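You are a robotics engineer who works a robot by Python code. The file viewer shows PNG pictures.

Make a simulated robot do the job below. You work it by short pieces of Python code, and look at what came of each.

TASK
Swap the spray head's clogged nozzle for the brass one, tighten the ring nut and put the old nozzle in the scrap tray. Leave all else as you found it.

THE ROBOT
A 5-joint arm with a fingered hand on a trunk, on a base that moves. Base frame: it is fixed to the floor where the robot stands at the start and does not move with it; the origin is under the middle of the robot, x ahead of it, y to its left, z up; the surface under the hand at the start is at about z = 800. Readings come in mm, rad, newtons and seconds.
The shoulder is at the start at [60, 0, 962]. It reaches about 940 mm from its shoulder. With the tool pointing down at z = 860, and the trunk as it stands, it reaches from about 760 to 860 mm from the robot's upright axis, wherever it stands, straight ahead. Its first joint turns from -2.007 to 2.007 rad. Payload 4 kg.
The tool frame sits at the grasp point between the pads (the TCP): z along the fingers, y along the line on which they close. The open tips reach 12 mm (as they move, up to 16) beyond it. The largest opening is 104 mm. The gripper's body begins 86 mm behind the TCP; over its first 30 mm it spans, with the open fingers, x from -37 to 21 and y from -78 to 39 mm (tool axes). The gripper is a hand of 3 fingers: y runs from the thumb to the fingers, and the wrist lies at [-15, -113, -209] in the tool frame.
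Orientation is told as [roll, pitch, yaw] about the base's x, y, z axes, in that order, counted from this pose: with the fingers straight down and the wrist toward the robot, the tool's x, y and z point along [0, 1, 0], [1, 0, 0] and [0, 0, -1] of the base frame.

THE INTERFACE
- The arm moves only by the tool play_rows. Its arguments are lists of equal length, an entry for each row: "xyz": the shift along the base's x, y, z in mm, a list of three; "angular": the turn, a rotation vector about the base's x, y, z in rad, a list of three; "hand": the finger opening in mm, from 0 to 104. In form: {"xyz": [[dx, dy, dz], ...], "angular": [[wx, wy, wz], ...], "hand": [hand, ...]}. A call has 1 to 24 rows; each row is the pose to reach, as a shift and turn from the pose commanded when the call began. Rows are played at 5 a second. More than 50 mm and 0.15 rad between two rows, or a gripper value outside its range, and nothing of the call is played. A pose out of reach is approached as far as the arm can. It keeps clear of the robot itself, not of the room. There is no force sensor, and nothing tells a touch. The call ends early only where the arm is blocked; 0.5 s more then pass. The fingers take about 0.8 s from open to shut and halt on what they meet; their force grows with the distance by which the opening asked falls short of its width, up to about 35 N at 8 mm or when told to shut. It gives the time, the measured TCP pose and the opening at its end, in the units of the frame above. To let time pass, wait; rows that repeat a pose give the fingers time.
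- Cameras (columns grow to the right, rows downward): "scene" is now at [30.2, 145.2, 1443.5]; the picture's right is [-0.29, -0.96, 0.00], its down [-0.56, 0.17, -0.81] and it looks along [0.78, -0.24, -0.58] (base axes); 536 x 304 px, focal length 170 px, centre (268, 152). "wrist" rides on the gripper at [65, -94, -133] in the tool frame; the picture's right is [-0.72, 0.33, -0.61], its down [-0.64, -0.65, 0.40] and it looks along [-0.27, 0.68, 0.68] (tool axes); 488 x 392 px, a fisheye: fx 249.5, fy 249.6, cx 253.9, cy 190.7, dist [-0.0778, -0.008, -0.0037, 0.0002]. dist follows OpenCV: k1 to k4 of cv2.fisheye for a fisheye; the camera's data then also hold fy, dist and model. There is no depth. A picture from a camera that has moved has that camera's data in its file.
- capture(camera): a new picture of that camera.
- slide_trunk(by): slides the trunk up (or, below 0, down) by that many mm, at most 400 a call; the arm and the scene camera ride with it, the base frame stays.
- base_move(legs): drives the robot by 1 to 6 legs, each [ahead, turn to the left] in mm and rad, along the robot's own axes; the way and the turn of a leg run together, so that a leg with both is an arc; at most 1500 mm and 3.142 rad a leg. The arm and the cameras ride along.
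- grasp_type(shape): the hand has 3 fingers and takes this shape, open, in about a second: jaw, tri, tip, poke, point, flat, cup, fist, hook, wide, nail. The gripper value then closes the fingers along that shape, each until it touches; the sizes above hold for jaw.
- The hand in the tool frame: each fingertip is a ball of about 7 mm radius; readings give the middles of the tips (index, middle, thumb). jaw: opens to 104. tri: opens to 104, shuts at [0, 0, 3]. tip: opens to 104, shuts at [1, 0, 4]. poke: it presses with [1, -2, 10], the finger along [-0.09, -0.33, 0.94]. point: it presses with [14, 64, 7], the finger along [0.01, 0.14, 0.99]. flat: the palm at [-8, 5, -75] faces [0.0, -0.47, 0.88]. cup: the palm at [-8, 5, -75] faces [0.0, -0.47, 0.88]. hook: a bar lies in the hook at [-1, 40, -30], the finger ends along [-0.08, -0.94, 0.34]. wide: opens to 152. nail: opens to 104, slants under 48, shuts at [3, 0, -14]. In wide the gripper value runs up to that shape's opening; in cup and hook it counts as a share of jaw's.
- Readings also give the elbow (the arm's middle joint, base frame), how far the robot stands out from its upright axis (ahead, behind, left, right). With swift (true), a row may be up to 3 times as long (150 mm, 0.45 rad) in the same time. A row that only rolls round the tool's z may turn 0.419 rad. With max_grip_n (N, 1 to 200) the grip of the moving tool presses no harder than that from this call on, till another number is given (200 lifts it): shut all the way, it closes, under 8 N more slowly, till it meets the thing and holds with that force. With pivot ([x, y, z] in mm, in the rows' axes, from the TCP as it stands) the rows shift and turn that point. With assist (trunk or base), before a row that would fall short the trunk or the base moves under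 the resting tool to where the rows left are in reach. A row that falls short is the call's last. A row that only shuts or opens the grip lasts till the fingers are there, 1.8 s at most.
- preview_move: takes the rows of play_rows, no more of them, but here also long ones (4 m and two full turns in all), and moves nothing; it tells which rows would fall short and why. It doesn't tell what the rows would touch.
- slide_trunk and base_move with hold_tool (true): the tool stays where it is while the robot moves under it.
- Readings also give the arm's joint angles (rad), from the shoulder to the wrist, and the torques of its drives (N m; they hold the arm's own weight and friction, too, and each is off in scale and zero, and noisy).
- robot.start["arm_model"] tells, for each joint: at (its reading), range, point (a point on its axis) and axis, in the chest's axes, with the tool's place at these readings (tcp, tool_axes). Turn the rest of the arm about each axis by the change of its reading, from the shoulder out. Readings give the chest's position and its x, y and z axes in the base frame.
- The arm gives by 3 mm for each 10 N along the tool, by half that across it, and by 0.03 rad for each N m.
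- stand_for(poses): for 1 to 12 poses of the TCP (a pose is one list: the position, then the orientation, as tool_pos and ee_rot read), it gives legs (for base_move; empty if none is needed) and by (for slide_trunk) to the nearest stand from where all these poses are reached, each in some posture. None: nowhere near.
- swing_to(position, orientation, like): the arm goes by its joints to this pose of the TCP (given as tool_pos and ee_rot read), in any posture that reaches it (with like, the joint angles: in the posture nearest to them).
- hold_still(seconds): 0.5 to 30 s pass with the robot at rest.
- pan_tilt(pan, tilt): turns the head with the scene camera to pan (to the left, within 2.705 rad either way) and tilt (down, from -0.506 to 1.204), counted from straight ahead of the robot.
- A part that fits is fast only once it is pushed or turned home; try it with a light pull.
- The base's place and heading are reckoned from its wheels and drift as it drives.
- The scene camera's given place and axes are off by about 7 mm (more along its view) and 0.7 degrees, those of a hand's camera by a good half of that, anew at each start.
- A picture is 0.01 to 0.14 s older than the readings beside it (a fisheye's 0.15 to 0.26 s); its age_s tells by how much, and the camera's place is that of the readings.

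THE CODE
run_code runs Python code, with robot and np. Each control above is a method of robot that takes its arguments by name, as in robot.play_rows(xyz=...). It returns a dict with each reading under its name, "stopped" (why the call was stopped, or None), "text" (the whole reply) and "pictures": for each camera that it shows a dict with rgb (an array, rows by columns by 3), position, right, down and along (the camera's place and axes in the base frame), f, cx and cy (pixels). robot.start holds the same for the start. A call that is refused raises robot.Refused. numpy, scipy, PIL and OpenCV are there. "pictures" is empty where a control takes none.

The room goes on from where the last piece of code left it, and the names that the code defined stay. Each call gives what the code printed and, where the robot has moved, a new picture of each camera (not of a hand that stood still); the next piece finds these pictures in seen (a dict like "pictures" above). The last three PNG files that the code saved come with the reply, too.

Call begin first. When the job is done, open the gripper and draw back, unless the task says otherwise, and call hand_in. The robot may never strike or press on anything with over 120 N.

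Request:
begin()

```text
The code runs in /workdir/runs/start0.
time: 0.0
tool_pos: [683.6, 2.3, 1020.2]
ee_rot: [-0.008, 0.0, -0.007]
width: 103.7
shape: jaw
fingertips: [[5.3, 57.7, 3.2], [-11.6, 58.8, 4.0], [-0.2, -59.9, 2.5]]
joint angles: [0.017, 0.363, 0.0, 1.417, 0.0, 0.716, -0.014]
joint torques: [-0.37, -14.96, -0.74, -8.61, -0.1, -0.75, 0.24]
elbow: [214.4, -5.8, 1264.7]
trunk travel left (down, up): [-475.0, 515.0]
robot x, y, heading: [-2.6, -1.9, 0.003]
stands out: [760.0, 286.0, 326.0, 326.0]
chest position: [-0.3, -0.3, 962.2]
chest axes: [[1.0, 0.0, 0.0], [0.0, 1.0, -0.0001], [0.0, 0.0001, 1.0]]
head pan, tilt: [-0.298, 0.623]
at 0 s; pictures: scene, wrist
```

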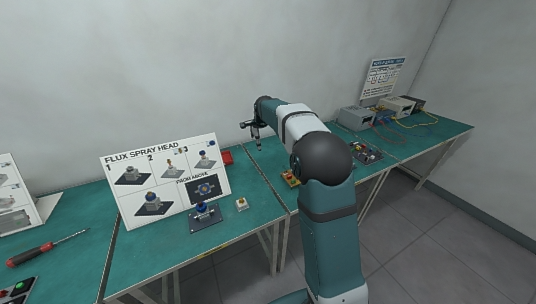

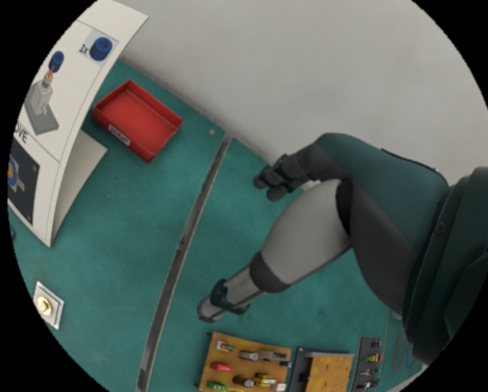

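```python
from PIL import Image
import cv2, json
s=robot.start
for k,v in s.items():
    if k not in('pictures',): print(k, v)
for k,p in s['pictures'].items():
    print(k,{a:b for a,b in p.items() if a!='rgb'})
def up(p,name,box=None,f=3):
    im=Image.fromarray(p['rgb'] if isinstance(p,dict) else p)
    if box: im=im.crop(box)
    im=im.resize((int(im.width*f),int(im.height*f)),Image.BICUBIC)
    im.save(name)
up(s['pictures']['scene'],'a.png',(80,110,320,260),5)
```

```text
stopped None
text time: 0.0
tool_pos: [683.6, 2.3, 1020.2]
ee_rot: [-0.008, 0.0, -0.007]
width: 103.7
shape: jaw
fingertips: [[5.3, 57.7, 3.2], [-11.6, 58.8, 4.0], [-0.2, -59.9, 2.5]]
joint angles: [0.017, 0.363, 0.0, 1.417, 0.0, 0.716, -0.014]
joint torques: [-0.37, -14.96, -0.74, -8.61, -0.1, -0.75, 0.24]
elbow: [214.4, -5.8, 1264.7]
trunk travel left (down, up): [-475.0, 515.0]
robot x, y, heading: [-2.6, -1.9, 0.003]
stands out: [760.0, 286.0, 326.0, 326.0]
chest position: [-0.3, -0.3, 962.2]
chest axes: [[1.0, 0.0, 0.0], [0.0, 1.0, -0.0001], [0.0, 0.0001, 1.0]]
head pan, tilt: [-0.298, 0.623]
time 0.0
tool_pos [683.6, 2.3, 1020.2]
ee_rot [-0.008, 0.0, -0.007]
width 103.7
shape jaw
fingertips [[5.3, 57.7, 3.2], [-11.6, 58.8, 4.0], [-0.2, -59.9, 2.5]]
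joint angles [0.017, 0.363, 0.0, 1.417, 0.0, 0.716, -0.014]
joint torques [-0.37, -14.96, -0.74, -8.61, -0.1, -0.75, 0.24]
elbow [214.4, -5.8, 1264.7]
trunk travel left (down, up) [-475.0, 515.0]
robot x, y, heading [-2.6, -1.9, 0.003]
stands out [760.0, 286.0, 326.0, 326.0]
chest position [-0.3, -0.3, 962.2]
chest axes [[1.0, 0.0, 0.0], [0.0, 1.0, -0.0001], [0.0, 0.0001, 1.0]]
head pan, tilt [-0.298, 0.623]
arm_model {'at': [0.0178, 0.36303, 0.0, 1.41703, 0.0, 0.71558, -0.01449], 'range': [[-1.95477, 1.95477], [-0.31416, 2.70526], [0.0, 0.0], [0.03491, 2.56563], [0.0, 0.0], [-2.00713, 2.00713], [-3.00197, 3.00197]], 'point': [[60.0, -0.1, -99.9], [60.0, -0.1, 0.1], [96.1, -0.7, 95.2], [215.4, -2.9, 304.0], [334.1, -5.0, 317.0], [570.0, -9.2, 266.9], [612.1, -9.9, 211.0]], 'axis': [[0.0, 0.0001, -1.0], [0.0178, 0.9998, 0.0001], [0.0, 0.0, 0.0], [0.0178, 0.9998, 0.0001], [0.0, 0.0, 0.0], [0.0178, 0.9998, 0.0001], [0.6018, -0.0106, -0.7986]], 'slides': [False, False, False, False, False, False, False], 'tcp': [683.6, 3.4, 57.6], 'tool_axes': [[0.0062, 0.9999, -0.0087], [1.0, -0.0062, 0.0], [0.0, -0.0087, -1.0]]}
scene {'position': array([  30.2,  145.2, 1443.5]), 'right': array([-2.944e-01, -9.557e-01,  1.000e-04]), 'down': array([-0.5573,  0.1716, -0.8124]), 'along': array([ 0.7764, -0.2392, -0.5831]), 'f': 170.1, 'cx': 268.0, 'cy': 152.0, 'age_s': 0.026}
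wrist {'position': array([ 588.8,   69.1, 1151.1]), 'right': array([ 0.3219, -0.7154,  0.6201]), 'down': array([-0.6562, -0.6407, -0.3985]), 'along': array([ 0.6825, -0.2787, -0.6757]), 'f': 249.5, 'cx': 253.9, 'cy': 190.7, 'fy': 249.6, 'dist': array([-0.0778, -0.008 , -0.0037,  0.0002]), 'model': 'fisheye', 'age_s': 0.215}
at 0 s; pictures: a.png
```

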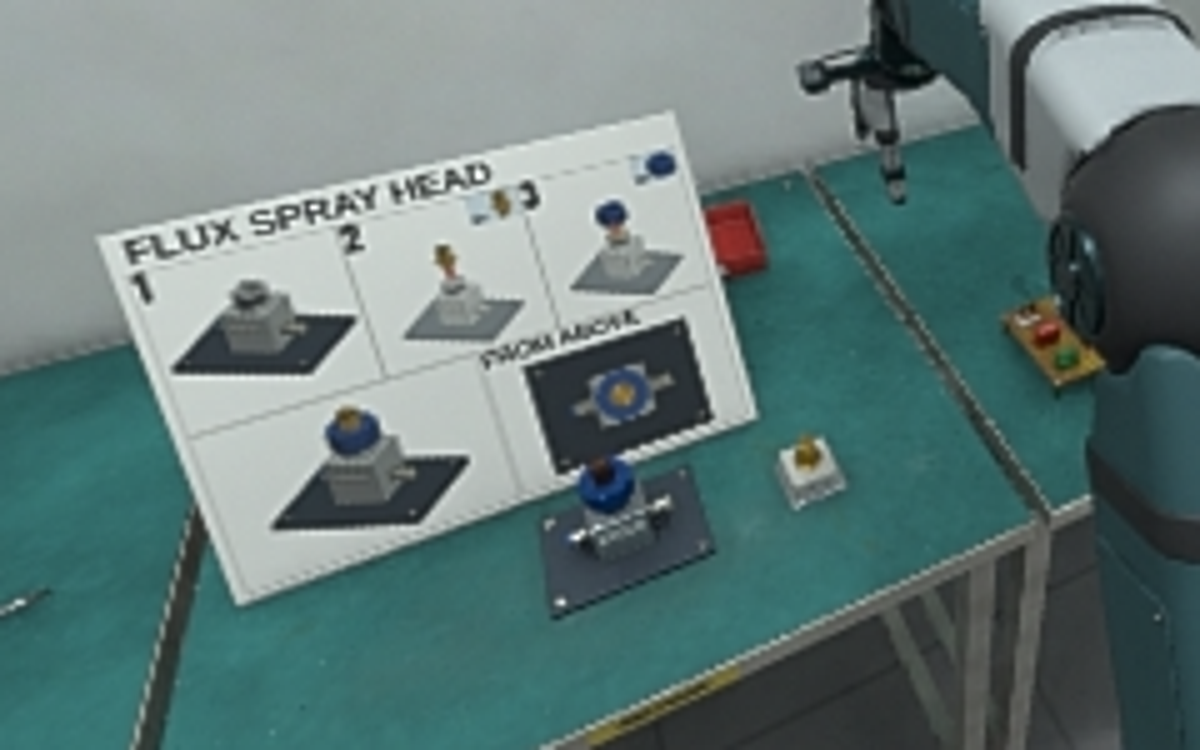

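```python
from scipy.spatial.transform import Rotation as Rot
from scipy.optimize import least_squares
np.set_printoptions(precision=3,suppress=True,linewidth=160)
R0=np.array([[0,1,0],[1,0,0],[0,0,-1.]]).T
def rpy2R(r): return Rot.from_euler('xyz',r).as_matrix()@R0
def R2rpy(R): return Rot.from_matrix(R@R0.T).as_euler('xyz')
def ray(p,u,v):
    if p.get('model')=='fisheye':
        K=np.array([[p['f'],0,p['cx']],[0,p['fy'],p['cy']],[0,0,1.]])
        x,y=(u-p['cx'])/p['f'],(v-p['cy'])/p['fy']
        td=np.hypot(x,y); t=td; k=p['dist']
        for _ in range(30):
            f=t*(1+k[0]*t**2+k[1]*t**4+k[2]*t**6+k[3]*t**8)-td
            df=1+3*k[0]*t**2+5*k[1]*t**4+7*k[2]*t**6+9*k[3]*t**8
            t-=f/df
        d=np.array([np.sin(t)*x/max(td,1e-9),np.sin(t)*y/max(td,1e-9),np.cos(t)])
    else:
        d=np.array([(u-p['cx'])/p['f'],(v-p['cy'])/p['f'],1])
    d=d[0]*p['right']+d[1]*p['down']+d[2]*p['along']
    return d/np.linalg.norm(d)
def proj(p,X):
    X=np.atleast_2d(X)-p['position']
    c=np.stack([X@p['right'],X@p['down'],X@p['along']],1)
    if p.get('model')=='fisheye':
        r=np.hypot(c[:,0],c[:,1]); t=np.arctan2(r,c[:,2]); k=p['dist']
        td=t*(1+k[0]*t**2+k[1]*t**4+k[2]*t**6+k[3]*t**8)
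        return np.stack([p['cx']+p['f']*td*c[:,0]/r,p['cy']+p['fy']*td*c[:,1]/r],1)
    return np.stack([p['cx']+p['f']*c[:,0]/c[:,2],p['cy']+p['f']*c[:,1]/c[:,2]],1)
def onz(p,u,v,z=800):
    d=ray(p,u,v); return p['position']+d*(z-p['position'][2])/d[2]
def tri(obs):
    A=np.zeros((3,3));b=np.zeros(3)
    for p,u,v in obs:
        d=ray(p,u,v);M=np.eye(3)-np.outer(d,d);A+=M;b+=M@p['position']
    X=np.linalg.solve(A,b)
    return X,[np.round(proj(p,X)[0]-[u,v],1) for p,u,v in obs]
S0=s['pictures']['scene'];W0=s['pictures']['wrist']
print('board TR',tri([(S0,214.5,132.5),(W0,148,16)]))
print('board BR',tri([(S0,231.5,193.5),(W0,50,247)]))
print('brass',tri([(S0,241.5,200),(W0,42,303)]))
print('tray',tri([(S0,230,150.5),(W0,182,120)]))
for n,uv in dict(plate=(205,218),BL=(128,231),e1=(286,214),e2=(190,259)).items(): print(n,onz(S0,*uv))
AM=s['arm_model']
JI=[0,1,3,5,6]
def fk_chest(q):
    # q: 5 joints
    R=np.eye(3);t=np.zeros(3)
    for j,qq in zip(JI,q):
        ax=np.array(AM['axis'][j]);ax=ax/np.linalg.norm(ax);pt=np.array(AM['point'][j])
        Rj=Rot.from_rotvec(ax*(qq-AM['at'][j])).as_matrix();tj=pt-Rj@pt
        t=R@tj+t;R=R@Rj
    T=np.array(AM['tool_axes']).T
    U,_,Vt=np.linalg.svd(T);T=U@Vt
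    return R@np.array(AM['tcp'])+t,R@T
print(fk_chest([AM['at'][j] for j in JI]), rpy2R(s['ee_rot']))
r=robot.pan_tilt(pan=0.25,tilt=0.8)
print(r['text'])
```

```text
board TR (array([ 740.729,  176.904, 1067.827]), [array([0.1, 0.5]), array([ 1.8, -2. ])])
board BR (array([599.903, 152.468, 811.433]), [array([-0.2, -0. ]), array([0.4, 0.7])])
brass (array([525.264, 117.221, 839.937]), [array([-0.8, -0. ]), array([1.6, 2.2])])
tray (array([888.533, 119.862, 862.38 ]), [array([-0.4, -0.3]), array([0.1, 1.8])])
plate [509.555 275.099 800.   ]
BL [539.296 565.327 800.   ]
e1 [426.982 -58.115 800.   ]
e2 [360.033 325.741 800.   ]
(array([683.6,   3.4,  57.6]), array([[ 0.006,  1.   , -0.   ],
       [ 1.   , -0.006, -0.009],
       [-0.009,  0.   , -1.   ]])) [[ 0.007  1.    -0.   ]
 [ 1.    -0.007 -0.008]
 [-0.008  0.    -1.   ]]
time: 1.4
tool_pos: [683.6, 2.3, 1020.2]
ee_rot: [-0.008, 0.0, -0.007]
width: 103.7
shape: jaw
fingertips: [[5.3, 57.7, 3.2], [-11.6, 58.8, 4.0], [-0.2, -59.9, 2.5]]
joint angles: [0.017, 0.363, 0.0, 1.417, 0.0, 0.716, -0.014]
joint torques: [-0.49, -14.63, -0.45, -8.66, -0.15, -0.73, 0.21]
elbow: [214.4, -5.8, 1264.7]
trunk travel left (down, up): [-475.0, 515.0]
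robot x, y, heading: [-2.6, -1.9, 0.003]
stands out: [760.0, 286.0, 326.0, 326.0]
chest position: [-0.3, -0.3, 962.2]
chest axes: [[1.0, 0.0, 0.0], [0.0, 1.0, -0.0001], [0.0, 0.0001, 1.0]]
head pan, tilt: [0.25, 0.799]
at 1 s; pictures: scene, wrist
```

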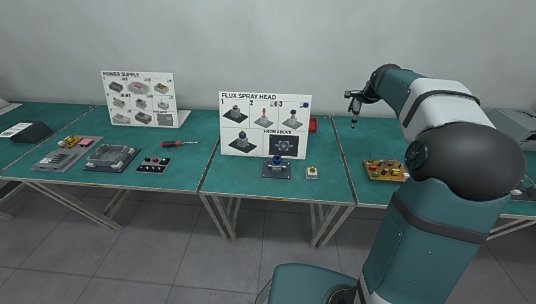

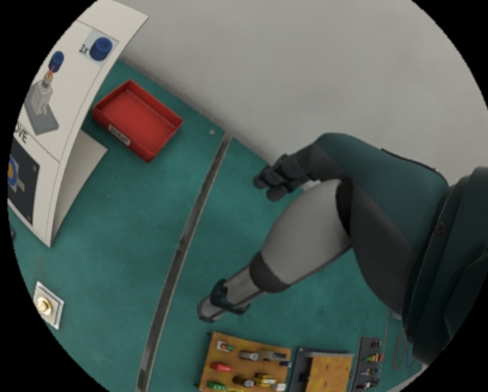

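```python
last=r
def st(r=None):
    global last
    if r is not None: last=r
    return last
def chest(r=None):
    r=r or last
    return np.array(r['chest position']),np.array(r['chest axes']).T
def q5(r=None):
    r=r or last
    return np.array([r['joint angles'][j] for j in JI])
def fk(q,r=None):
    c,C=chest(r);p,R=fk_chest(q);return c+C@p,C@R
print(fk(q5()))
LO=np.array([AM['range'][j][0] for j in JI]);HI=np.array([AM['range'][j][1] for j in JI])
def ik_pr(P,pitch,roll,off=np.zeros(3),q0=None,r=None):
    # point 'off' (tool frame) at P; pitch = sum of the pitch joints; roll = joint 7
    q0=q5() if q0 is None else q0
    def full(x): return np.array([x[0],x[1],x[2],pitch-x[1]-x[2],roll])
    def f(x):
        p,R=fk(full(x),r);return p+R@off-P
    o=least_squares(f,q0[:3])
    q=full(o.x);p,R=fk(q,r)
    return q,p,R,np.linalg.norm(o.fun),bool(np.all(q>=LO)&np.all(q<=HI))
PD=0.36303+1.41703+0.71558
for P in ([509,275,1000],[509,275,900],[509,275,860],[525,117,840],[860,140,900]):
    q,p,R,e,ok=ik_pr(np.array(P,float),PD,0)
    print(P,q,R2rpy(R),e,ok)
    cur=np.array(last['tool_pos']);Rc=rpy2R(last['ee_rot'])
    pr=robot.preview_move(xyz=[(p-cur).tolist()],angular=[Rot.from_matrix(R@Rc.T).as_rotvec().tolist()],hand=[104])
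    print(pr['text'])
up(seen['scene'],'a.png',(200,80,360,210),7)
```

```text
(array([ 683.221,    3.623, 1019.789]), array([[ 0.006,  1.   , -0.   ],
       [ 1.   , -0.006, -0.008],
       [-0.009, -0.   , -1.   ]]))
[509, 275, 1000] [-0.521  0.09   1.835  0.571  0.   ] [-0.    -0.     0.521] 1.7053025658242404e-13 True
every row is in reach
fingertips at the last pose, as now bent (base frame): [[556.0, 310.0, 996.0], [566.0, 296.0, 995.0], [458.0, 247.0, 997.0]]
[509, 275, 900] [-0.521  0.201  1.998  0.297  0.   ] [-0.    -0.     0.521] 2.898457019905882e-13 True
every row is in reach
fingertips at the last pose, as now bent (base frame): [[556.0, 310.0, 896.0], [566.0, 296.0, 895.0], [458.0, 247.0, 897.0]]
[509, 275, 860] [-0.521  0.267  2.041  0.188  0.   ] [-0.    -0.     0.521] 2.5421149729252077e-13 True
every row is in reach
fingertips at the last pose, as now bent (base frame): [[556.0, 310.0, 856.0], [566.0, 296.0, 855.0], [458.0, 247.0, 857.0]]
[525, 117, 840] [-0.216  0.192  2.218  0.085  0.   ] [-0.    -0.     0.216] 1.6140428288623166e-13 True
every row is in reach
fingertips at the last pose, as now bent (base frame): [[580.0, 137.0, 836.0], [585.0, 120.0, 835.0], [467.0, 106.0, 837.0]]
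[860, 140, 900] [-0.155  1.254  0.215  1.027  0.   ] [-0.    -0.     0.155] 16.187741043148232 True
every row is in reach
fingertips at the last pose, as now bent (base frame): [[901.0, 153.0, 893.0], [904.0, 137.0, 892.0], [786.0, 129.0, 894.0]]
at 1 s; pictures: scene, wrist, a.png
```

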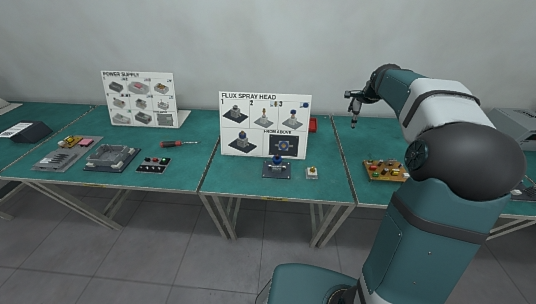

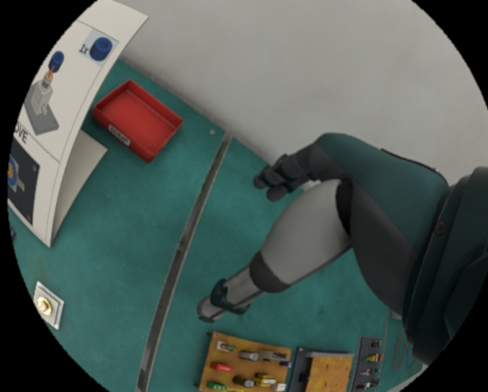

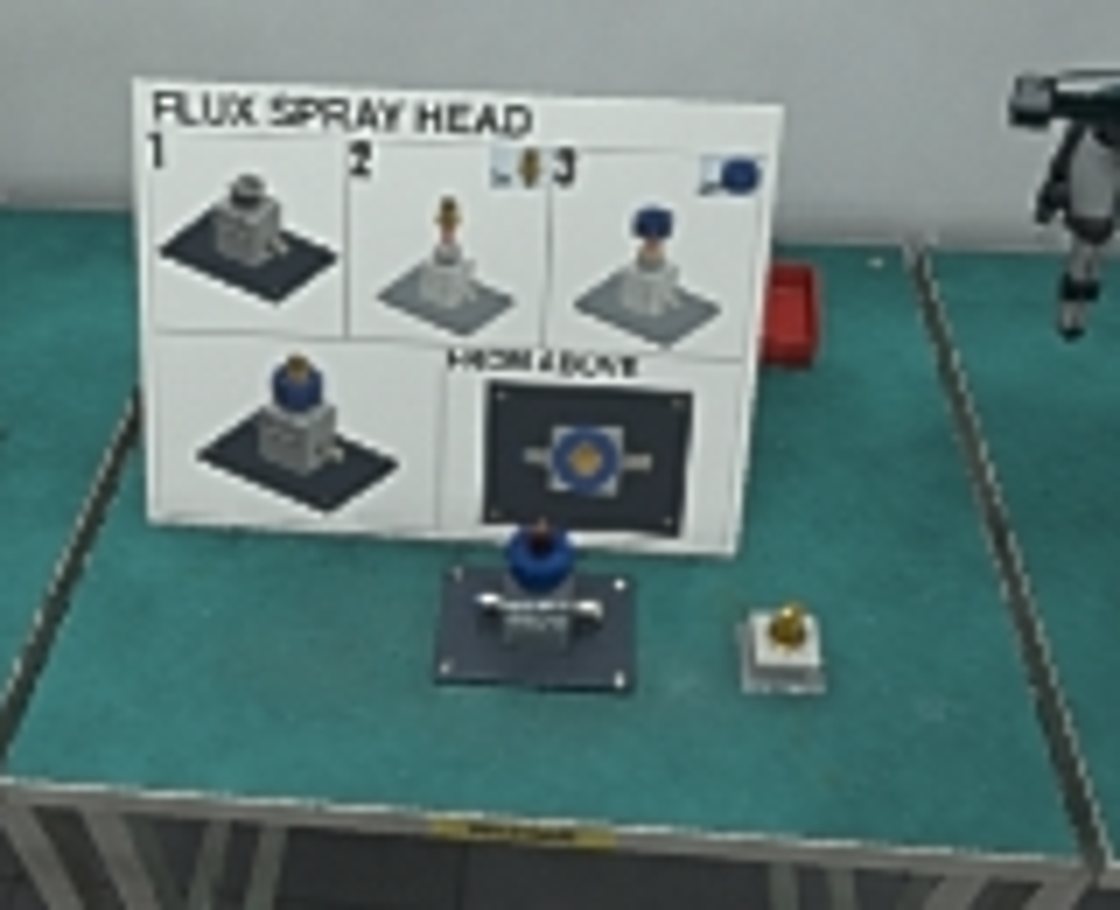

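```python
cmdP=np.array(last['tool_pos']);cmdR=rpy2R(last['ee_rot']);cmdH=104
def show(r=None):
    r=r or last
    print('t',r['time'],'pos',r['tool_pos'],'rot',r['ee_rot'],'w',r['width'],'q',q5(r),'tq',[r['joint torques'][j] for j in JI],'tips',r['fingertips'],'stopped',r['stopped'])
    print('   err pos',np.array(r['tool_pos'])-cmdP,'rot',Rot.from_matrix(rpy2R(r['ee_rot'])@cmdR.T).as_rotvec(),'chest',r['chest position'])
def play(poses,**kw):
    # poses: list of (p,R,hand), absolute
    global cmdP,cmdR,cmdH
    r=None
    for i in range(0,len(poses),24):
        ch=poses[i:i+24]
        r=robot.play_rows(xyz=[(p-cmdP).tolist() for p,R,h in ch],angular=[Rot.from_matrix(R@cmdR.T).as_rotvec().tolist() for p,R,h in ch],hand=[float(h) for p,R,h in ch],**kw)
        st(r)
        cmdP,cmdR,cmdH=ch[-1][0].copy(),ch[-1][1].copy(),ch[-1][2]
        if r['stopped']:
            print('STOPPED',r['text']);break
    return r
cur=dict(pitch=PD,roll=-0.014)
def path(P,pitch=None,roll=None,hand=None,off=np.zeros(3),step=25,astep=0.1,n=None):
    pitch=cur['pitch'] if pitch is None else pitch
    roll=cur['roll'] if roll is None else roll
    hand=cmdH if hand is None else hand
    P=np.array(P,float);P0=cmdP+cmdR@off
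    if n is None: n=int(max(1,np.ceil(np.linalg.norm(P-P0)/step),np.ceil((abs(pitch-cur['pitch'])+abs(roll-cur['roll']))/astep)))
    out=[];q=q5()
    for i in range(1,n+1):
        a=i/n
        q,p,R,e,ok=ik_pr(P0+(P-P0)*a,cur['pitch']+(pitch-cur['pitch'])*a,cur['roll']+(roll-cur['roll'])*a,off,q)
        assert e<0.5 and ok,(i,q,e,ok)
        out.append((p,R,hand))
    return out,pitch,roll
def go(P,pitch=None,roll=None,hand=None,off=np.zeros(3),step=25,astep=0.1,n=None,quiet=False,**kw):
    out,pitch,roll=path(P,pitch,roll,hand,off,step,astep,n)
    r=play(out,**kw);cur.update(pitch=pitch,roll=roll)
    if not quiet: show()
    return r
go([480,20,1020],roll=0)
go([490,250,980])
```

```text
t 3.6 pos [481.1, 22.1, 1021.2] rot [-0.001, -0.002, 0.018] w 103.7 q [-0.016 -0.234  2.11   0.616 -0.003] tq [-0.7, -5.26, -8.89, -0.7, 0.27] tips [[5.3, 57.7, 3.2], [-11.6, 58.8, 4.0], [-0.2, -59.9, 2.5]] stopped None
   err pos [1.1 2.1 1.2] rot [-0.001 -0.002  0.005] chest [-0.1, -0.3, 962.2]
t 6.0 pos [489.8, 249.5, 979.7] rot [-0.002, 0.001, 0.499] w 103.7 q [-0.496  0.023  1.97   0.504 -0.005] tq [-0.95, -8.96, -8.17, -0.73, 0.24] tips [[5.3, 57.7, 3.2], [-11.6, 58.8, 4.0], [-0.2, -59.9, 2.5]] stopped None
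   err pos [-0.2 -0.5 -0.3] rot [-0.002 -0.     0.002] chest [-0.4, -0.4, 962.2]
at 6 s; pictures: scene, wrist
```

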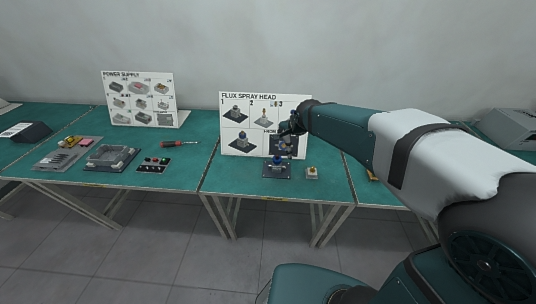

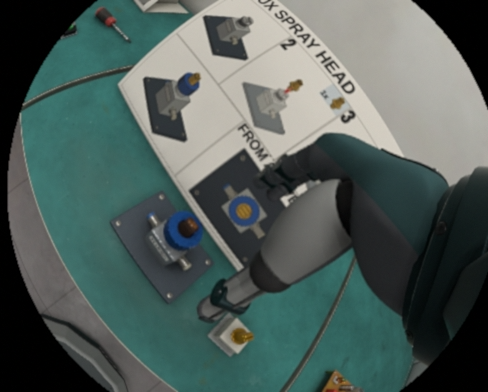

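```python
def virt(p,target,name=None,fov=30,size=800,upv=(0,0,1),marks=None):
    a=np.array(target,float)-p['position'];a/=np.linalg.norm(a)
    rt=np.cross(a,upv);rt/=np.linalg.norm(rt);dn=np.cross(a,rt)
    f=size/2/np.tan(np.radians(fov/2))
    u,v=np.meshgrid(np.arange(size),np.arange(size))
    D=a+((u-size/2)/f)[...,None]*rt+((v-size/2)/f)[...,None]*dn
    uv=proj(p,p['position']+D.reshape(-1,3)*100).reshape(size,size,2).astype(np.float32)
    im=cv2.remap(np.ascontiguousarray(p['rgb']),uv[...,0],uv[...,1],cv2.INTER_CUBIC)
    V=dict(rgb=im,position=p['position'].copy(),right=rt,down=dn,along=a,f=f,cx=size/2,cy=size/2)
    if marks is not None:
        im=im.copy()
        for m in proj(V,np.array(marks,float)):
            cv2.circle(im,(int(round(m[0])),int(round(m[1]))),1,(255,0,255),-1)
    if name: Image.fromarray(im).save(name)
    return V
W1=seen['wrist'];S1=seen['scene']
print(tri([(W1,189,226),(S1,277.3,155.5),(S0,200,203.5)]))
print(tri([(W1,250,336),(S1,313.2,167),(S0,241.5,198)]))
V1a=virt(W1,[509,275,850],'a.png',35)
V1b=virt(W1,[640,300,930],'b.png',70,1100)
V1c=virt(W1,[525,117,830],'c.png',18)
```

```text
(array([488.448, 274.187, 920.282]), [array([5.6, 5. ]), array([-0.2,  0.6]), array([-1.7,  0.3])])
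(array([532.06 , 116.354, 840.676]), [array([ 4.3, -0.3]), array([0.3, 0.8]), array([-0.8,  0.6])])
at 6 s; pictures: a.png, b.png, c.png
```

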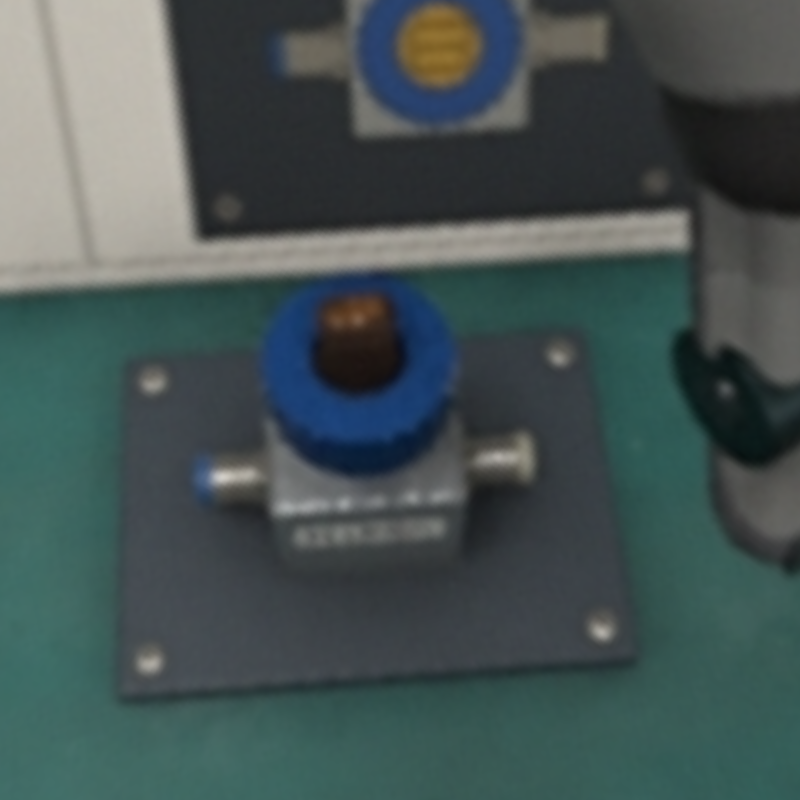

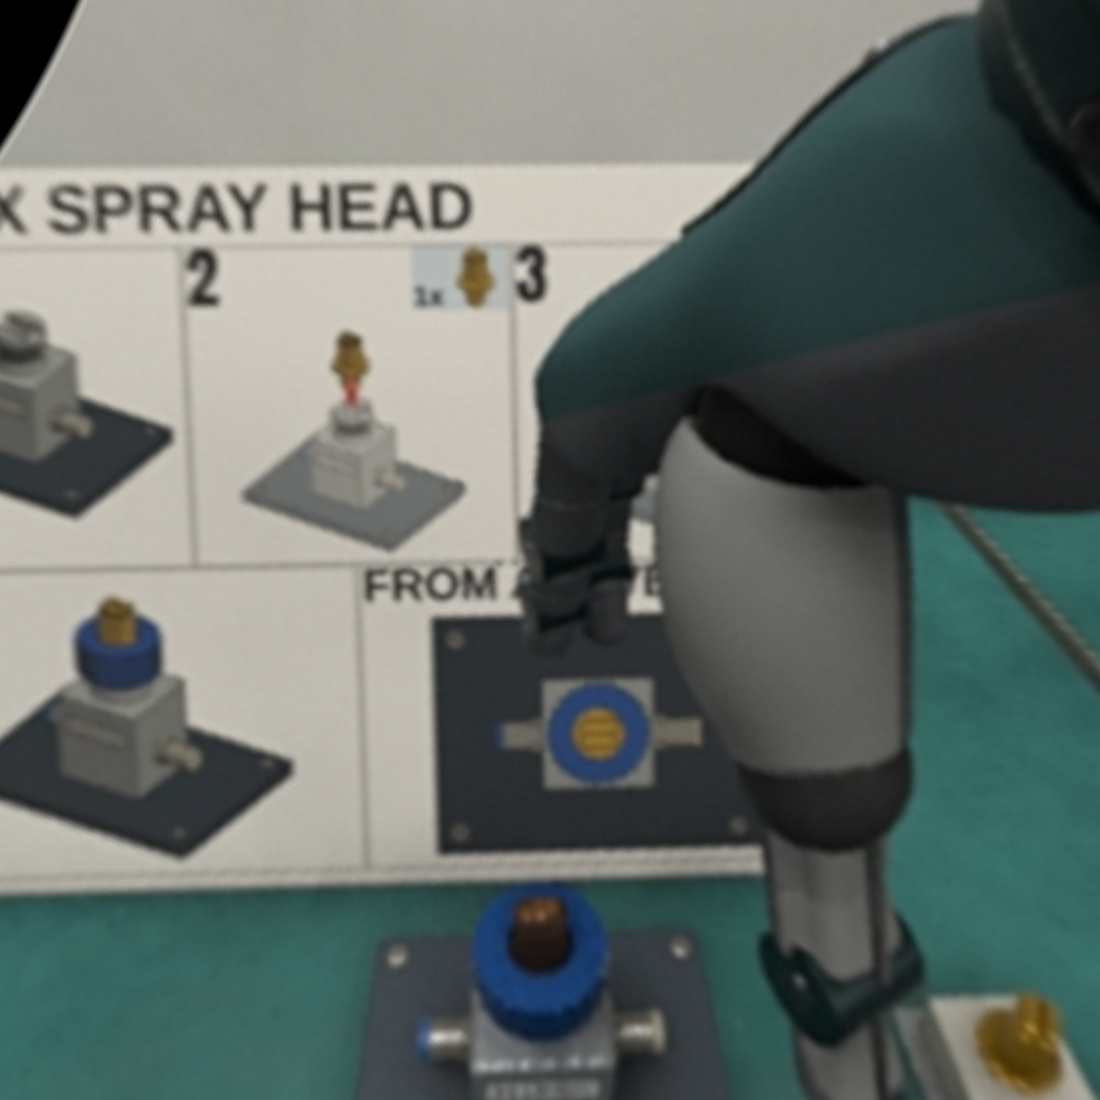

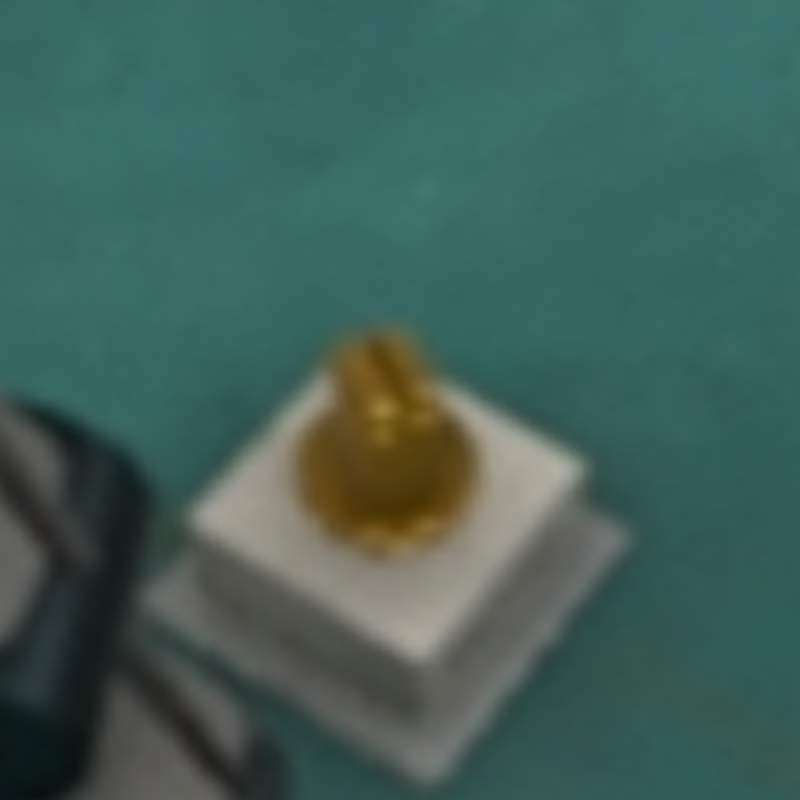

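```python
print('BL',tri([(W1,118,88),(S1,221,154.5),(S0,128,231)]))
print('TL',onz(S1,219.3,91,1068),onz(S0,99.5,157,1068))
print('TR',onz(S1,311.8,95,1068))
go([540,400,1010],pitch=PD-0.2)
W2=robot.capture(camera='wrist')['pictures']['wrist']
V=virt(W2,[660,450,990],'a.png',50,1000)
V=virt(W2,[600,450,870],'b.png',50,1000)
```

```text
BL (array([522.944, 555.605, 816.569]), [array([ 1.9, -2.7]), array([0.8, 0.7]), array([-0.6,  0.9])])
TL [ 682.2    589.239 1068.   ] [ 680.682  585.94  1068.   ]
TR [ 747.35   180.312 1068.   ]
t 7.9 pos [539.6, 401.0, 1009.1] rot [0.003, -0.198, 0.67] w 103.7 q [-0.672  0.269  1.656  0.372  0.002] tq [-0.37, -13.89, -8.71, -0.99, 0.21] tips [[5.3, 57.7, 3.2], [-11.6, 58.8, 4.0], [-0.2, -59.9, 2.5]] stopped None
   err pos [-0.4  1.  -0.9] rot [ 0.001  0.004 -0.   ] chest [-0.3, -0.3, 962.2]
at 8 s; pictures: scene, wrist, a.png, b.png
```

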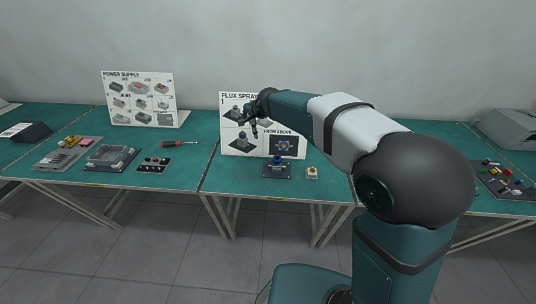

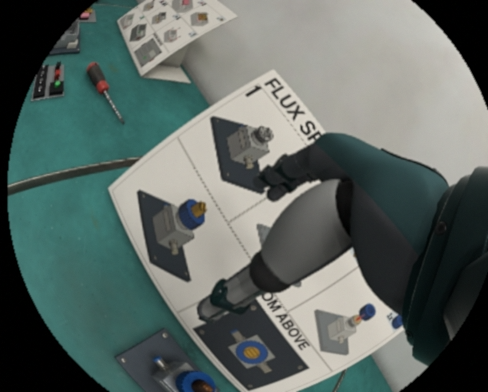

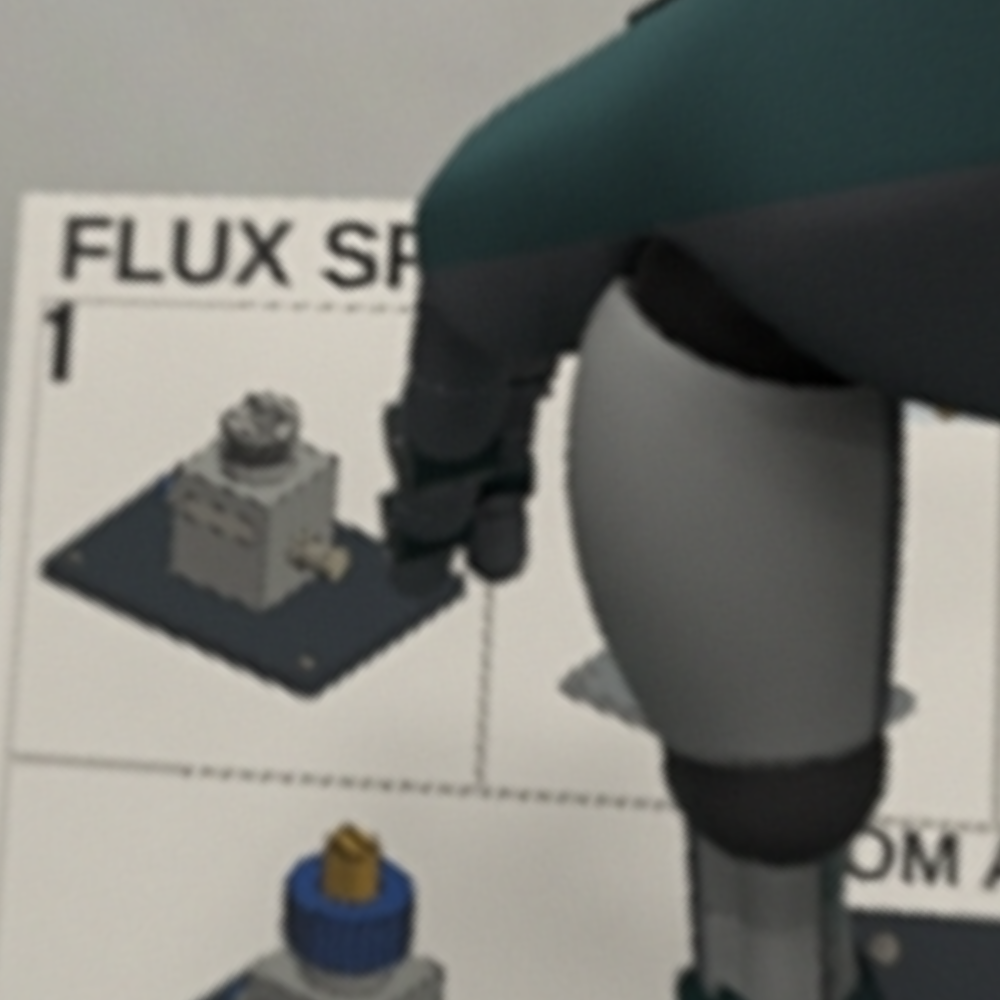

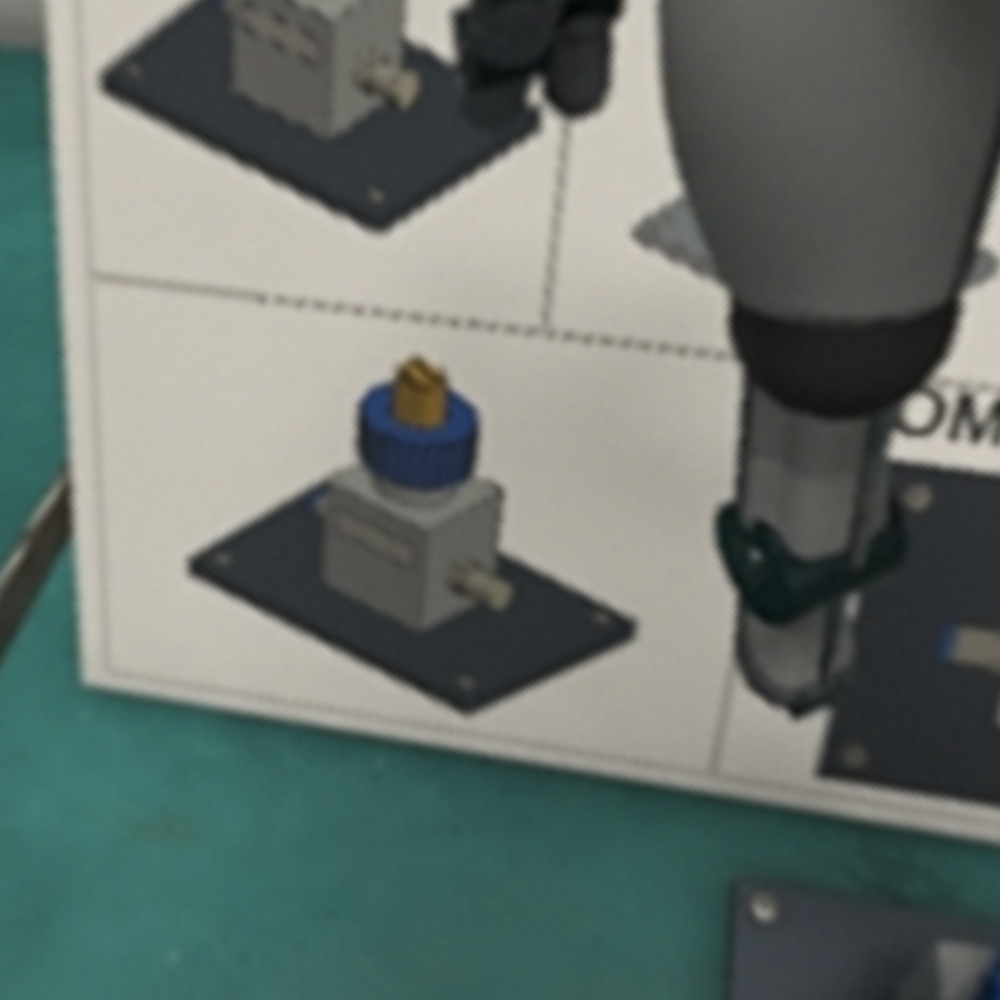

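```python
views=[]
def snap():
    robot.hold_still(seconds=0.5)
    r=robot.capture(camera='wrist');st(r)
    p=r['pictures']['wrist'];p=dict(p);p['tp']=np.array(r['tool_pos']);p['tR']=rpy2R(r['ee_rot']);p['q']=q5(r)
    views.append(p);return p
go([490,250,980],pitch=PD);snap()
go([500,230,960],roll=0);snap()
go([450,200,950],roll=0.5);snap()
go([480,270,970],roll=-0.6);snap()
go([440,210,960],roll=0,pitch=PD+0.25);snap()
go([430,210,900],pitch=PD-0.2);snap()
im=np.vstack([np.hstack([v['rgb'] for v in views[:3]]),np.hstack([v['rgb'] for v in views[3:6]])])
Image.fromarray(im).save('a.png')
virt(views[-1],[505,275,865],'b.png',35);
```

```text
t 9.8 pos [489.7, 250.4, 980.1] rot [0.001, -0.002, 0.496] w 103.7 q [-0.497  0.021  1.974  0.497  0.003] tq [-0.06, -9.01, -8.38, -0.74, 0.18] tips [[5.3, 57.7, 3.2], [-11.6, 58.8, 4.0], [-0.2, -59.9, 2.5]] stopped None
   err pos [-0.3  0.4  0.1] rot [ 0.002 -0.001 -0.001] chest [-0.3, -0.2, 962.2]
Traceback (most recent call last):
  File "code7", line 8, in <module>
    go([490,250,980],pitch=PD);snap()
                               ~~~~^^
  File "code7", line 6, in snap
    p=r['pictures']['wrist'];p=dict(p);p['tp']=np.array(r['tool_pos']);p['tR']=rpy2R(r['ee_rot']);p['q']=q5(r)
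                                                        ~^^^^^^^^^^^^
KeyError: 'tool_pos'
at 10 s; pictures: scene, wrist
```

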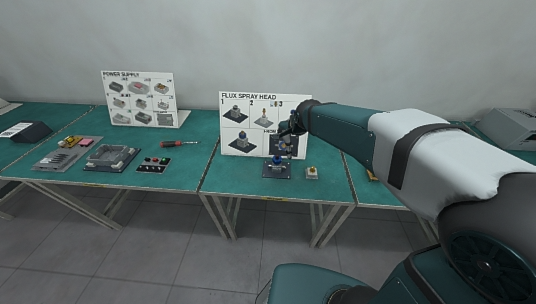

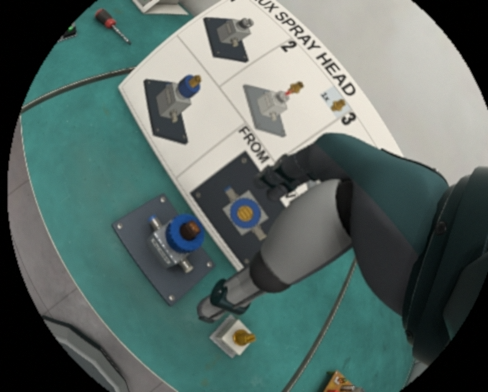

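```python
def snap(wait=0.5):
    r=robot.hold_still(seconds=wait);st(r)
    c=robot.capture(camera='wrist')
    p=dict(c['pictures']['wrist']);p['tp']=np.array(r['tool_pos']);p['tR']=rpy2R(r['ee_rot']);p['q']=q5(r);p['tips']=np.array(r['fingertips'])
    views.append(p);return p
snap()
go([500,230,960],roll=0);snap()
go([450,200,950],roll=0.5);snap()
go([480,270,970],roll=-0.6);snap()
go([440,210,960],roll=0,pitch=PD+0.25);snap()
go([410,200,900],pitch=PD-0.2);snap()
im=np.vstack([np.hstack([v['rgb'] for v in views[:3]]),np.hstack([v['rgb'] for v in views[3:6]])])
Image.fromarray(im).save('a.png')
virt(views[-1],[505,275,865],'b.png',35);
for v in views: print(v['tR'].T@(v['position']-v['tp']), v['tR'].T@v['along'], v['tR'].T@v['right'])
```

```text
t 11.6 pos [498.8, 231.1, 959.9] rot [0.0, -0.001, 0.454] w 103.7 q [-0.454  0.037  2.016  0.443 -0.002] tq [0.15, -8.84, -8.26, -0.88, 0.19] tips [[5.3, 57.7, 3.2], [-11.6, 58.8, 4.0], [-0.2, -59.9, 2.5]] stopped None
   err pos [-1.2  1.1 -0.1] rot [ 0.    -0.001  0.002] chest [-0.4, -0.3, 962.2]
t 13.6 pos [449.4, 201.4, 949.0] rot [0.293, 0.058, 0.013] w 103.7 q [-0.407 -0.134  2.25   0.38   0.499] tq [-0.64, -6.5, -8.04, -0.68, 0.14] tips [[5.3, 57.7, 3.2], [-11.6, 58.8, 4.0], [-0.2, -59.9, 2.5]] stopped None
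   err pos [-0.6  1.4 -1. ] rot [-0.    -0.001  0.001] chest [-0.4, -0.3, 962.2]
t 16.8 pos [480.7, 270.2, 969.3] rot [-0.345, 0.085, 1.056] w 103.7 q [-0.588  0.045  1.97   0.483 -0.597] tq [-1.09, -9.59, -7.81, -0.87, 0.29] tips [[5.3, 57.7, 3.2], [-11.6, 58.8, 4.0], [-0.2, -59.9, 2.5]] stopped None
   err pos [ 0.7  0.2 -0.7] rot [ 0.001  0.003 -0.   ] chest [-0.2, -0.3, 962.2]
t 19.5 pos [440.9, 211.4, 958.6] rot [0.001, 0.251, 0.47] w 103.7 q [-0.471  0.002  1.995  0.75   0.002] tq [-0.25, -9.22, -7.88, -0.61, 0.19] tips [[5.3, 57.7, 3.2], [-11.6, 58.8, 4.0], [-0.2, -59.9, 2.5]] stopped None
   err pos [ 0.9  1.4 -1.4] rot [ 0.     0.001 -0.001] chest [-0.1, -0.2, 962.2]
t 21.4 pos [409.0, 199.9, 898.6] rot [0.0, -0.203, 0.485] w 103.6 q [-0.483 -0.201  2.545 -0.051  0.   ] tq [-0.53, -4.99, -7.38, -0.92, 0.26] tips [[5.3, 57.7, 3.2], [-11.6, 58.8, 4.0], [-0.2, -59.9, 2.5]] stopped None
   err pos [-1.  -0.1 -1.4] rot [ 0.001 -0.003  0.003] chest [-0.2, -0.3, 962.3]
[  65.859  -95.233 -132.5  ] [-0.269  0.685  0.677] [-0.72   0.324 -0.613]
[  64.107  -95.75  -131.924] [-0.269  0.682  0.68 ] [-0.72   0.327 -0.613]
[  62.679  -95.59  -133.035] [-0.266  0.685  0.678] [-0.72   0.327 -0.612]
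[  64.42   -94.27  -133.383] [-0.267  0.684  0.679] [-0.719  0.328 -0.613]
[  65.019  -95.003 -130.926] [-0.269  0.683  0.679] [-0.719  0.327 -0.613]
[  66.053  -94.982 -132.91 ] [-0.268  0.684  0.678] [-0.719  0.327 -0.614]
at 22 s; pictures: scene, wrist, a.png, b.png
```

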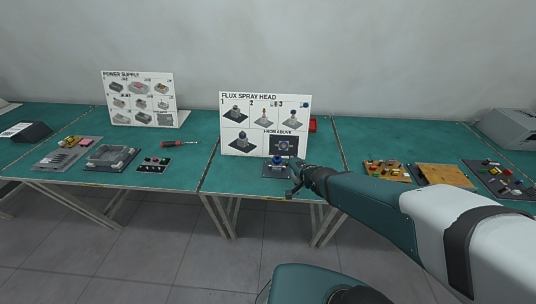

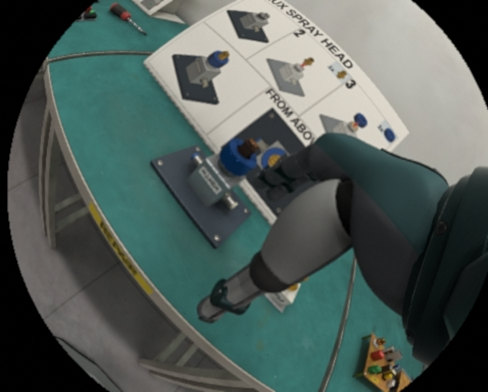

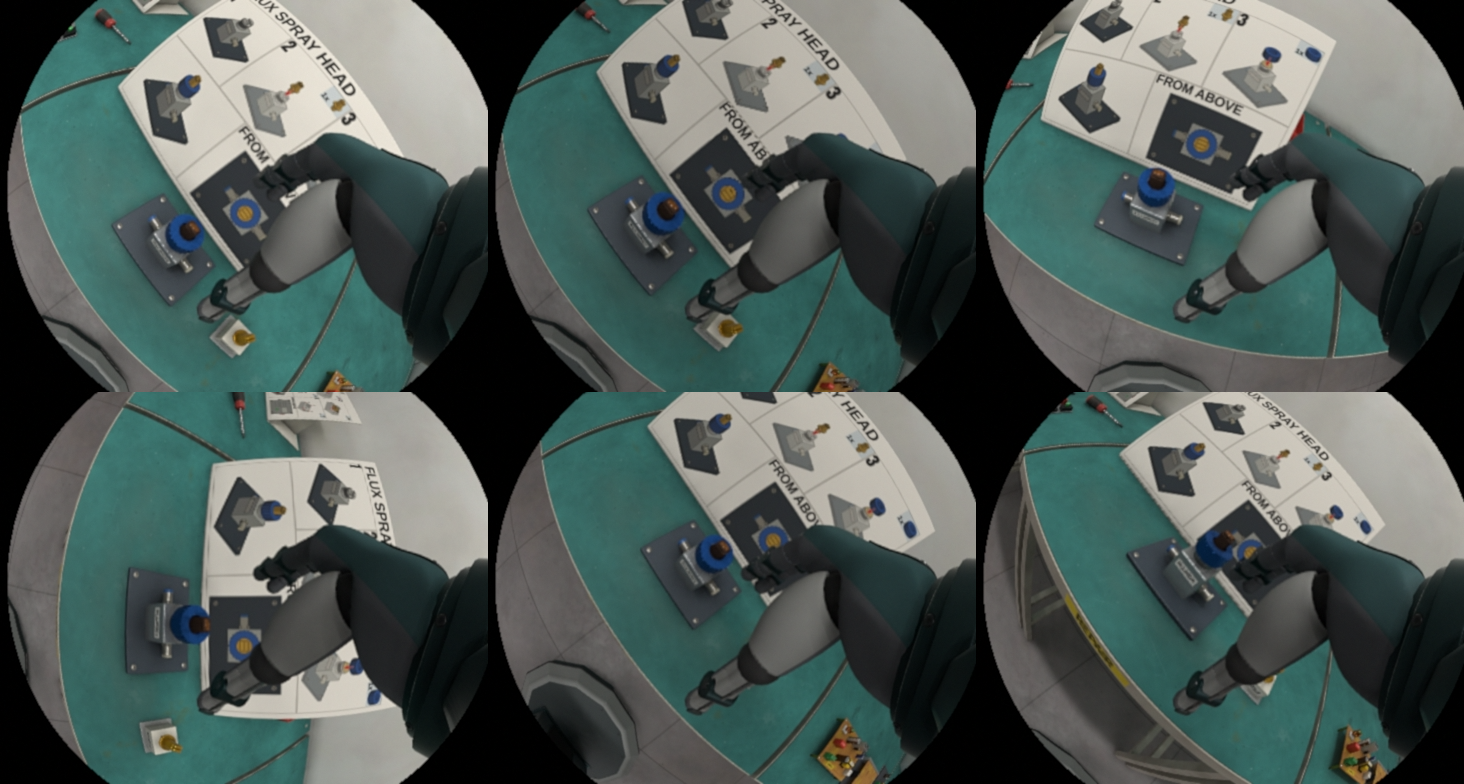

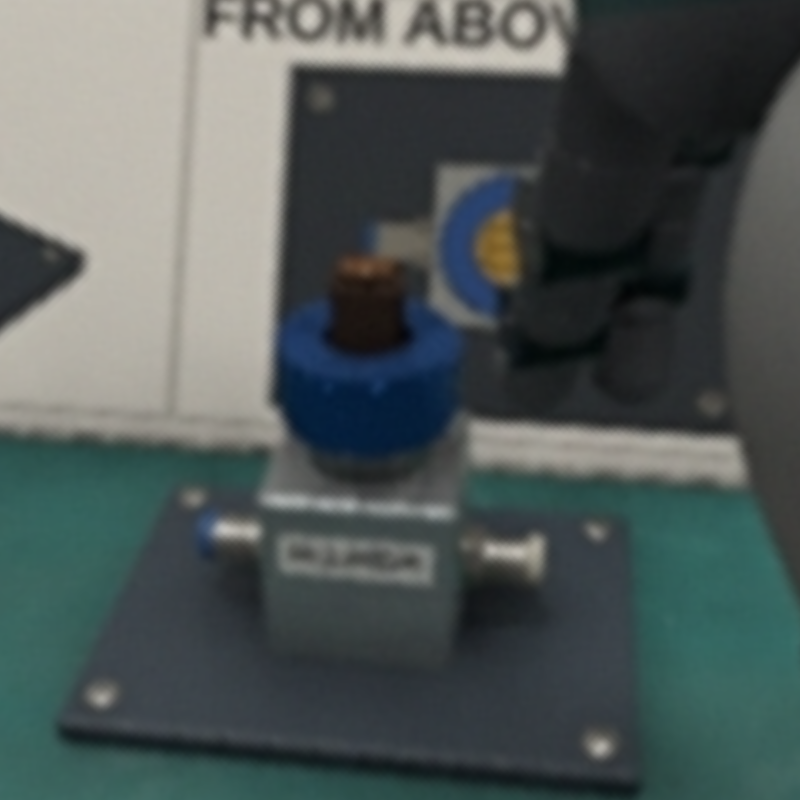

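```python
def blob(p,u,v,rad=3):
    g=p['rgb'].astype(float).mean(2)
    for _ in range(4):
        ui,vi=int(round(u)),int(round(v))
        w=g[vi-rad:vi+rad+1,ui-rad:ui+rad+1];w=np.clip(w-np.percentile(w,45),0,None)
        w=np.minimum(w,40)
        yy,xx=np.mgrid[-rad:rad+1,-rad:rad+1]
        u=ui+(w*xx).sum()/w.sum();v=vi+(w*yy).sum()/w.sum()
    return u,v
# BL(back left),FL,FR,BR
sc=[[(162,199),(118,226),(169,297),(209,263)],[(151,181),(106,209),(163,287),(203,251)],[(151,178),(125,222),(208,259),(223,207)],[(185,187),(133,182),(131,275),(183,274)],[(205,133),(160,159),(207,230),(245,200)],[None,(159,162),(217,240),(245,211)]]
obs=[]
for i,row in enumerate(sc):
    for j,uv in enumerate(row):
        if uv: obs.append((i,j,*blob(views[i],*uv)))
for j in range(4):
    print(tri([(views[i],u,v) for i,jj,u,v in obs if jj==j]))
# board features through rectification
BLc=np.array([523,556,812.]);BRc=np.array([600,152,812.]);TRc=np.array([741,177,1068.])
eu=(BRc-BLc)/np.linalg.norm(BRc-BLc);ev=TRc-BRc;ev-=eu*(ev@eu);ev/=np.linalg.norm(ev)
def rect(p,O,eu,ev,w,h,s=1.5):
    u,v=np.meshgrid(np.arange(int(w*s)),np.arange(int(h*s)))
    X=O+(u/s)[...,None]*eu+(v/s)[...,None]*ev
    uv=proj(p,X.reshape(-1,3)).reshape(*u.shape,2).astype(np.float32)
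    return cv2.remap(np.ascontiguousarray(p['rgb']),uv[...,0],uv[...,1],cv2.INTER_CUBIC),uv
O=BLc+ev*300-eu*10
rs=[rect(v,O,eu,-ev,430,310) for v in views]
Image.fromarray(np.vstack([np.hstack([r[0] for r in rs[:3]]),np.hstack([r[0] for r in rs[3:6]])])).save('a.png')
```

```text
(array([529.79 , 341.06 , 808.302]), [array([0.3, 0.9]), array([-0.2, -0.7]), array([-0.1,  1.1]), array([ 0.2, -1. ]), array([ 0.9, -0.2])])
(array([454.09 , 328.111, 807.298]), [array([0.4, 1. ]), array([-0.4, -1. ]), array([-0.2,  0.9]), array([-0. , -1.4]), array([ 0.7, -0.3]), array([0.7, 0.7])])
(array([473.025, 219.095, 806.908]), [array([0.1, 0.6]), array([-0.2, -0.9]), array([-0.1,  1. ]), array([-0.3, -1.3]), array([ 0.8, -0.1]), array([0.8, 0.5])])
(array([548.553, 232.432, 807.587]), [array([-0. ,  0.6]), array([-0.3, -0.9]), array([-0.2,  0.9]), array([-0.1, -1.2]), array([ 0.7, -0.1]), array([0.9, 0.6])])
at 22 s; pictures: a.png
```

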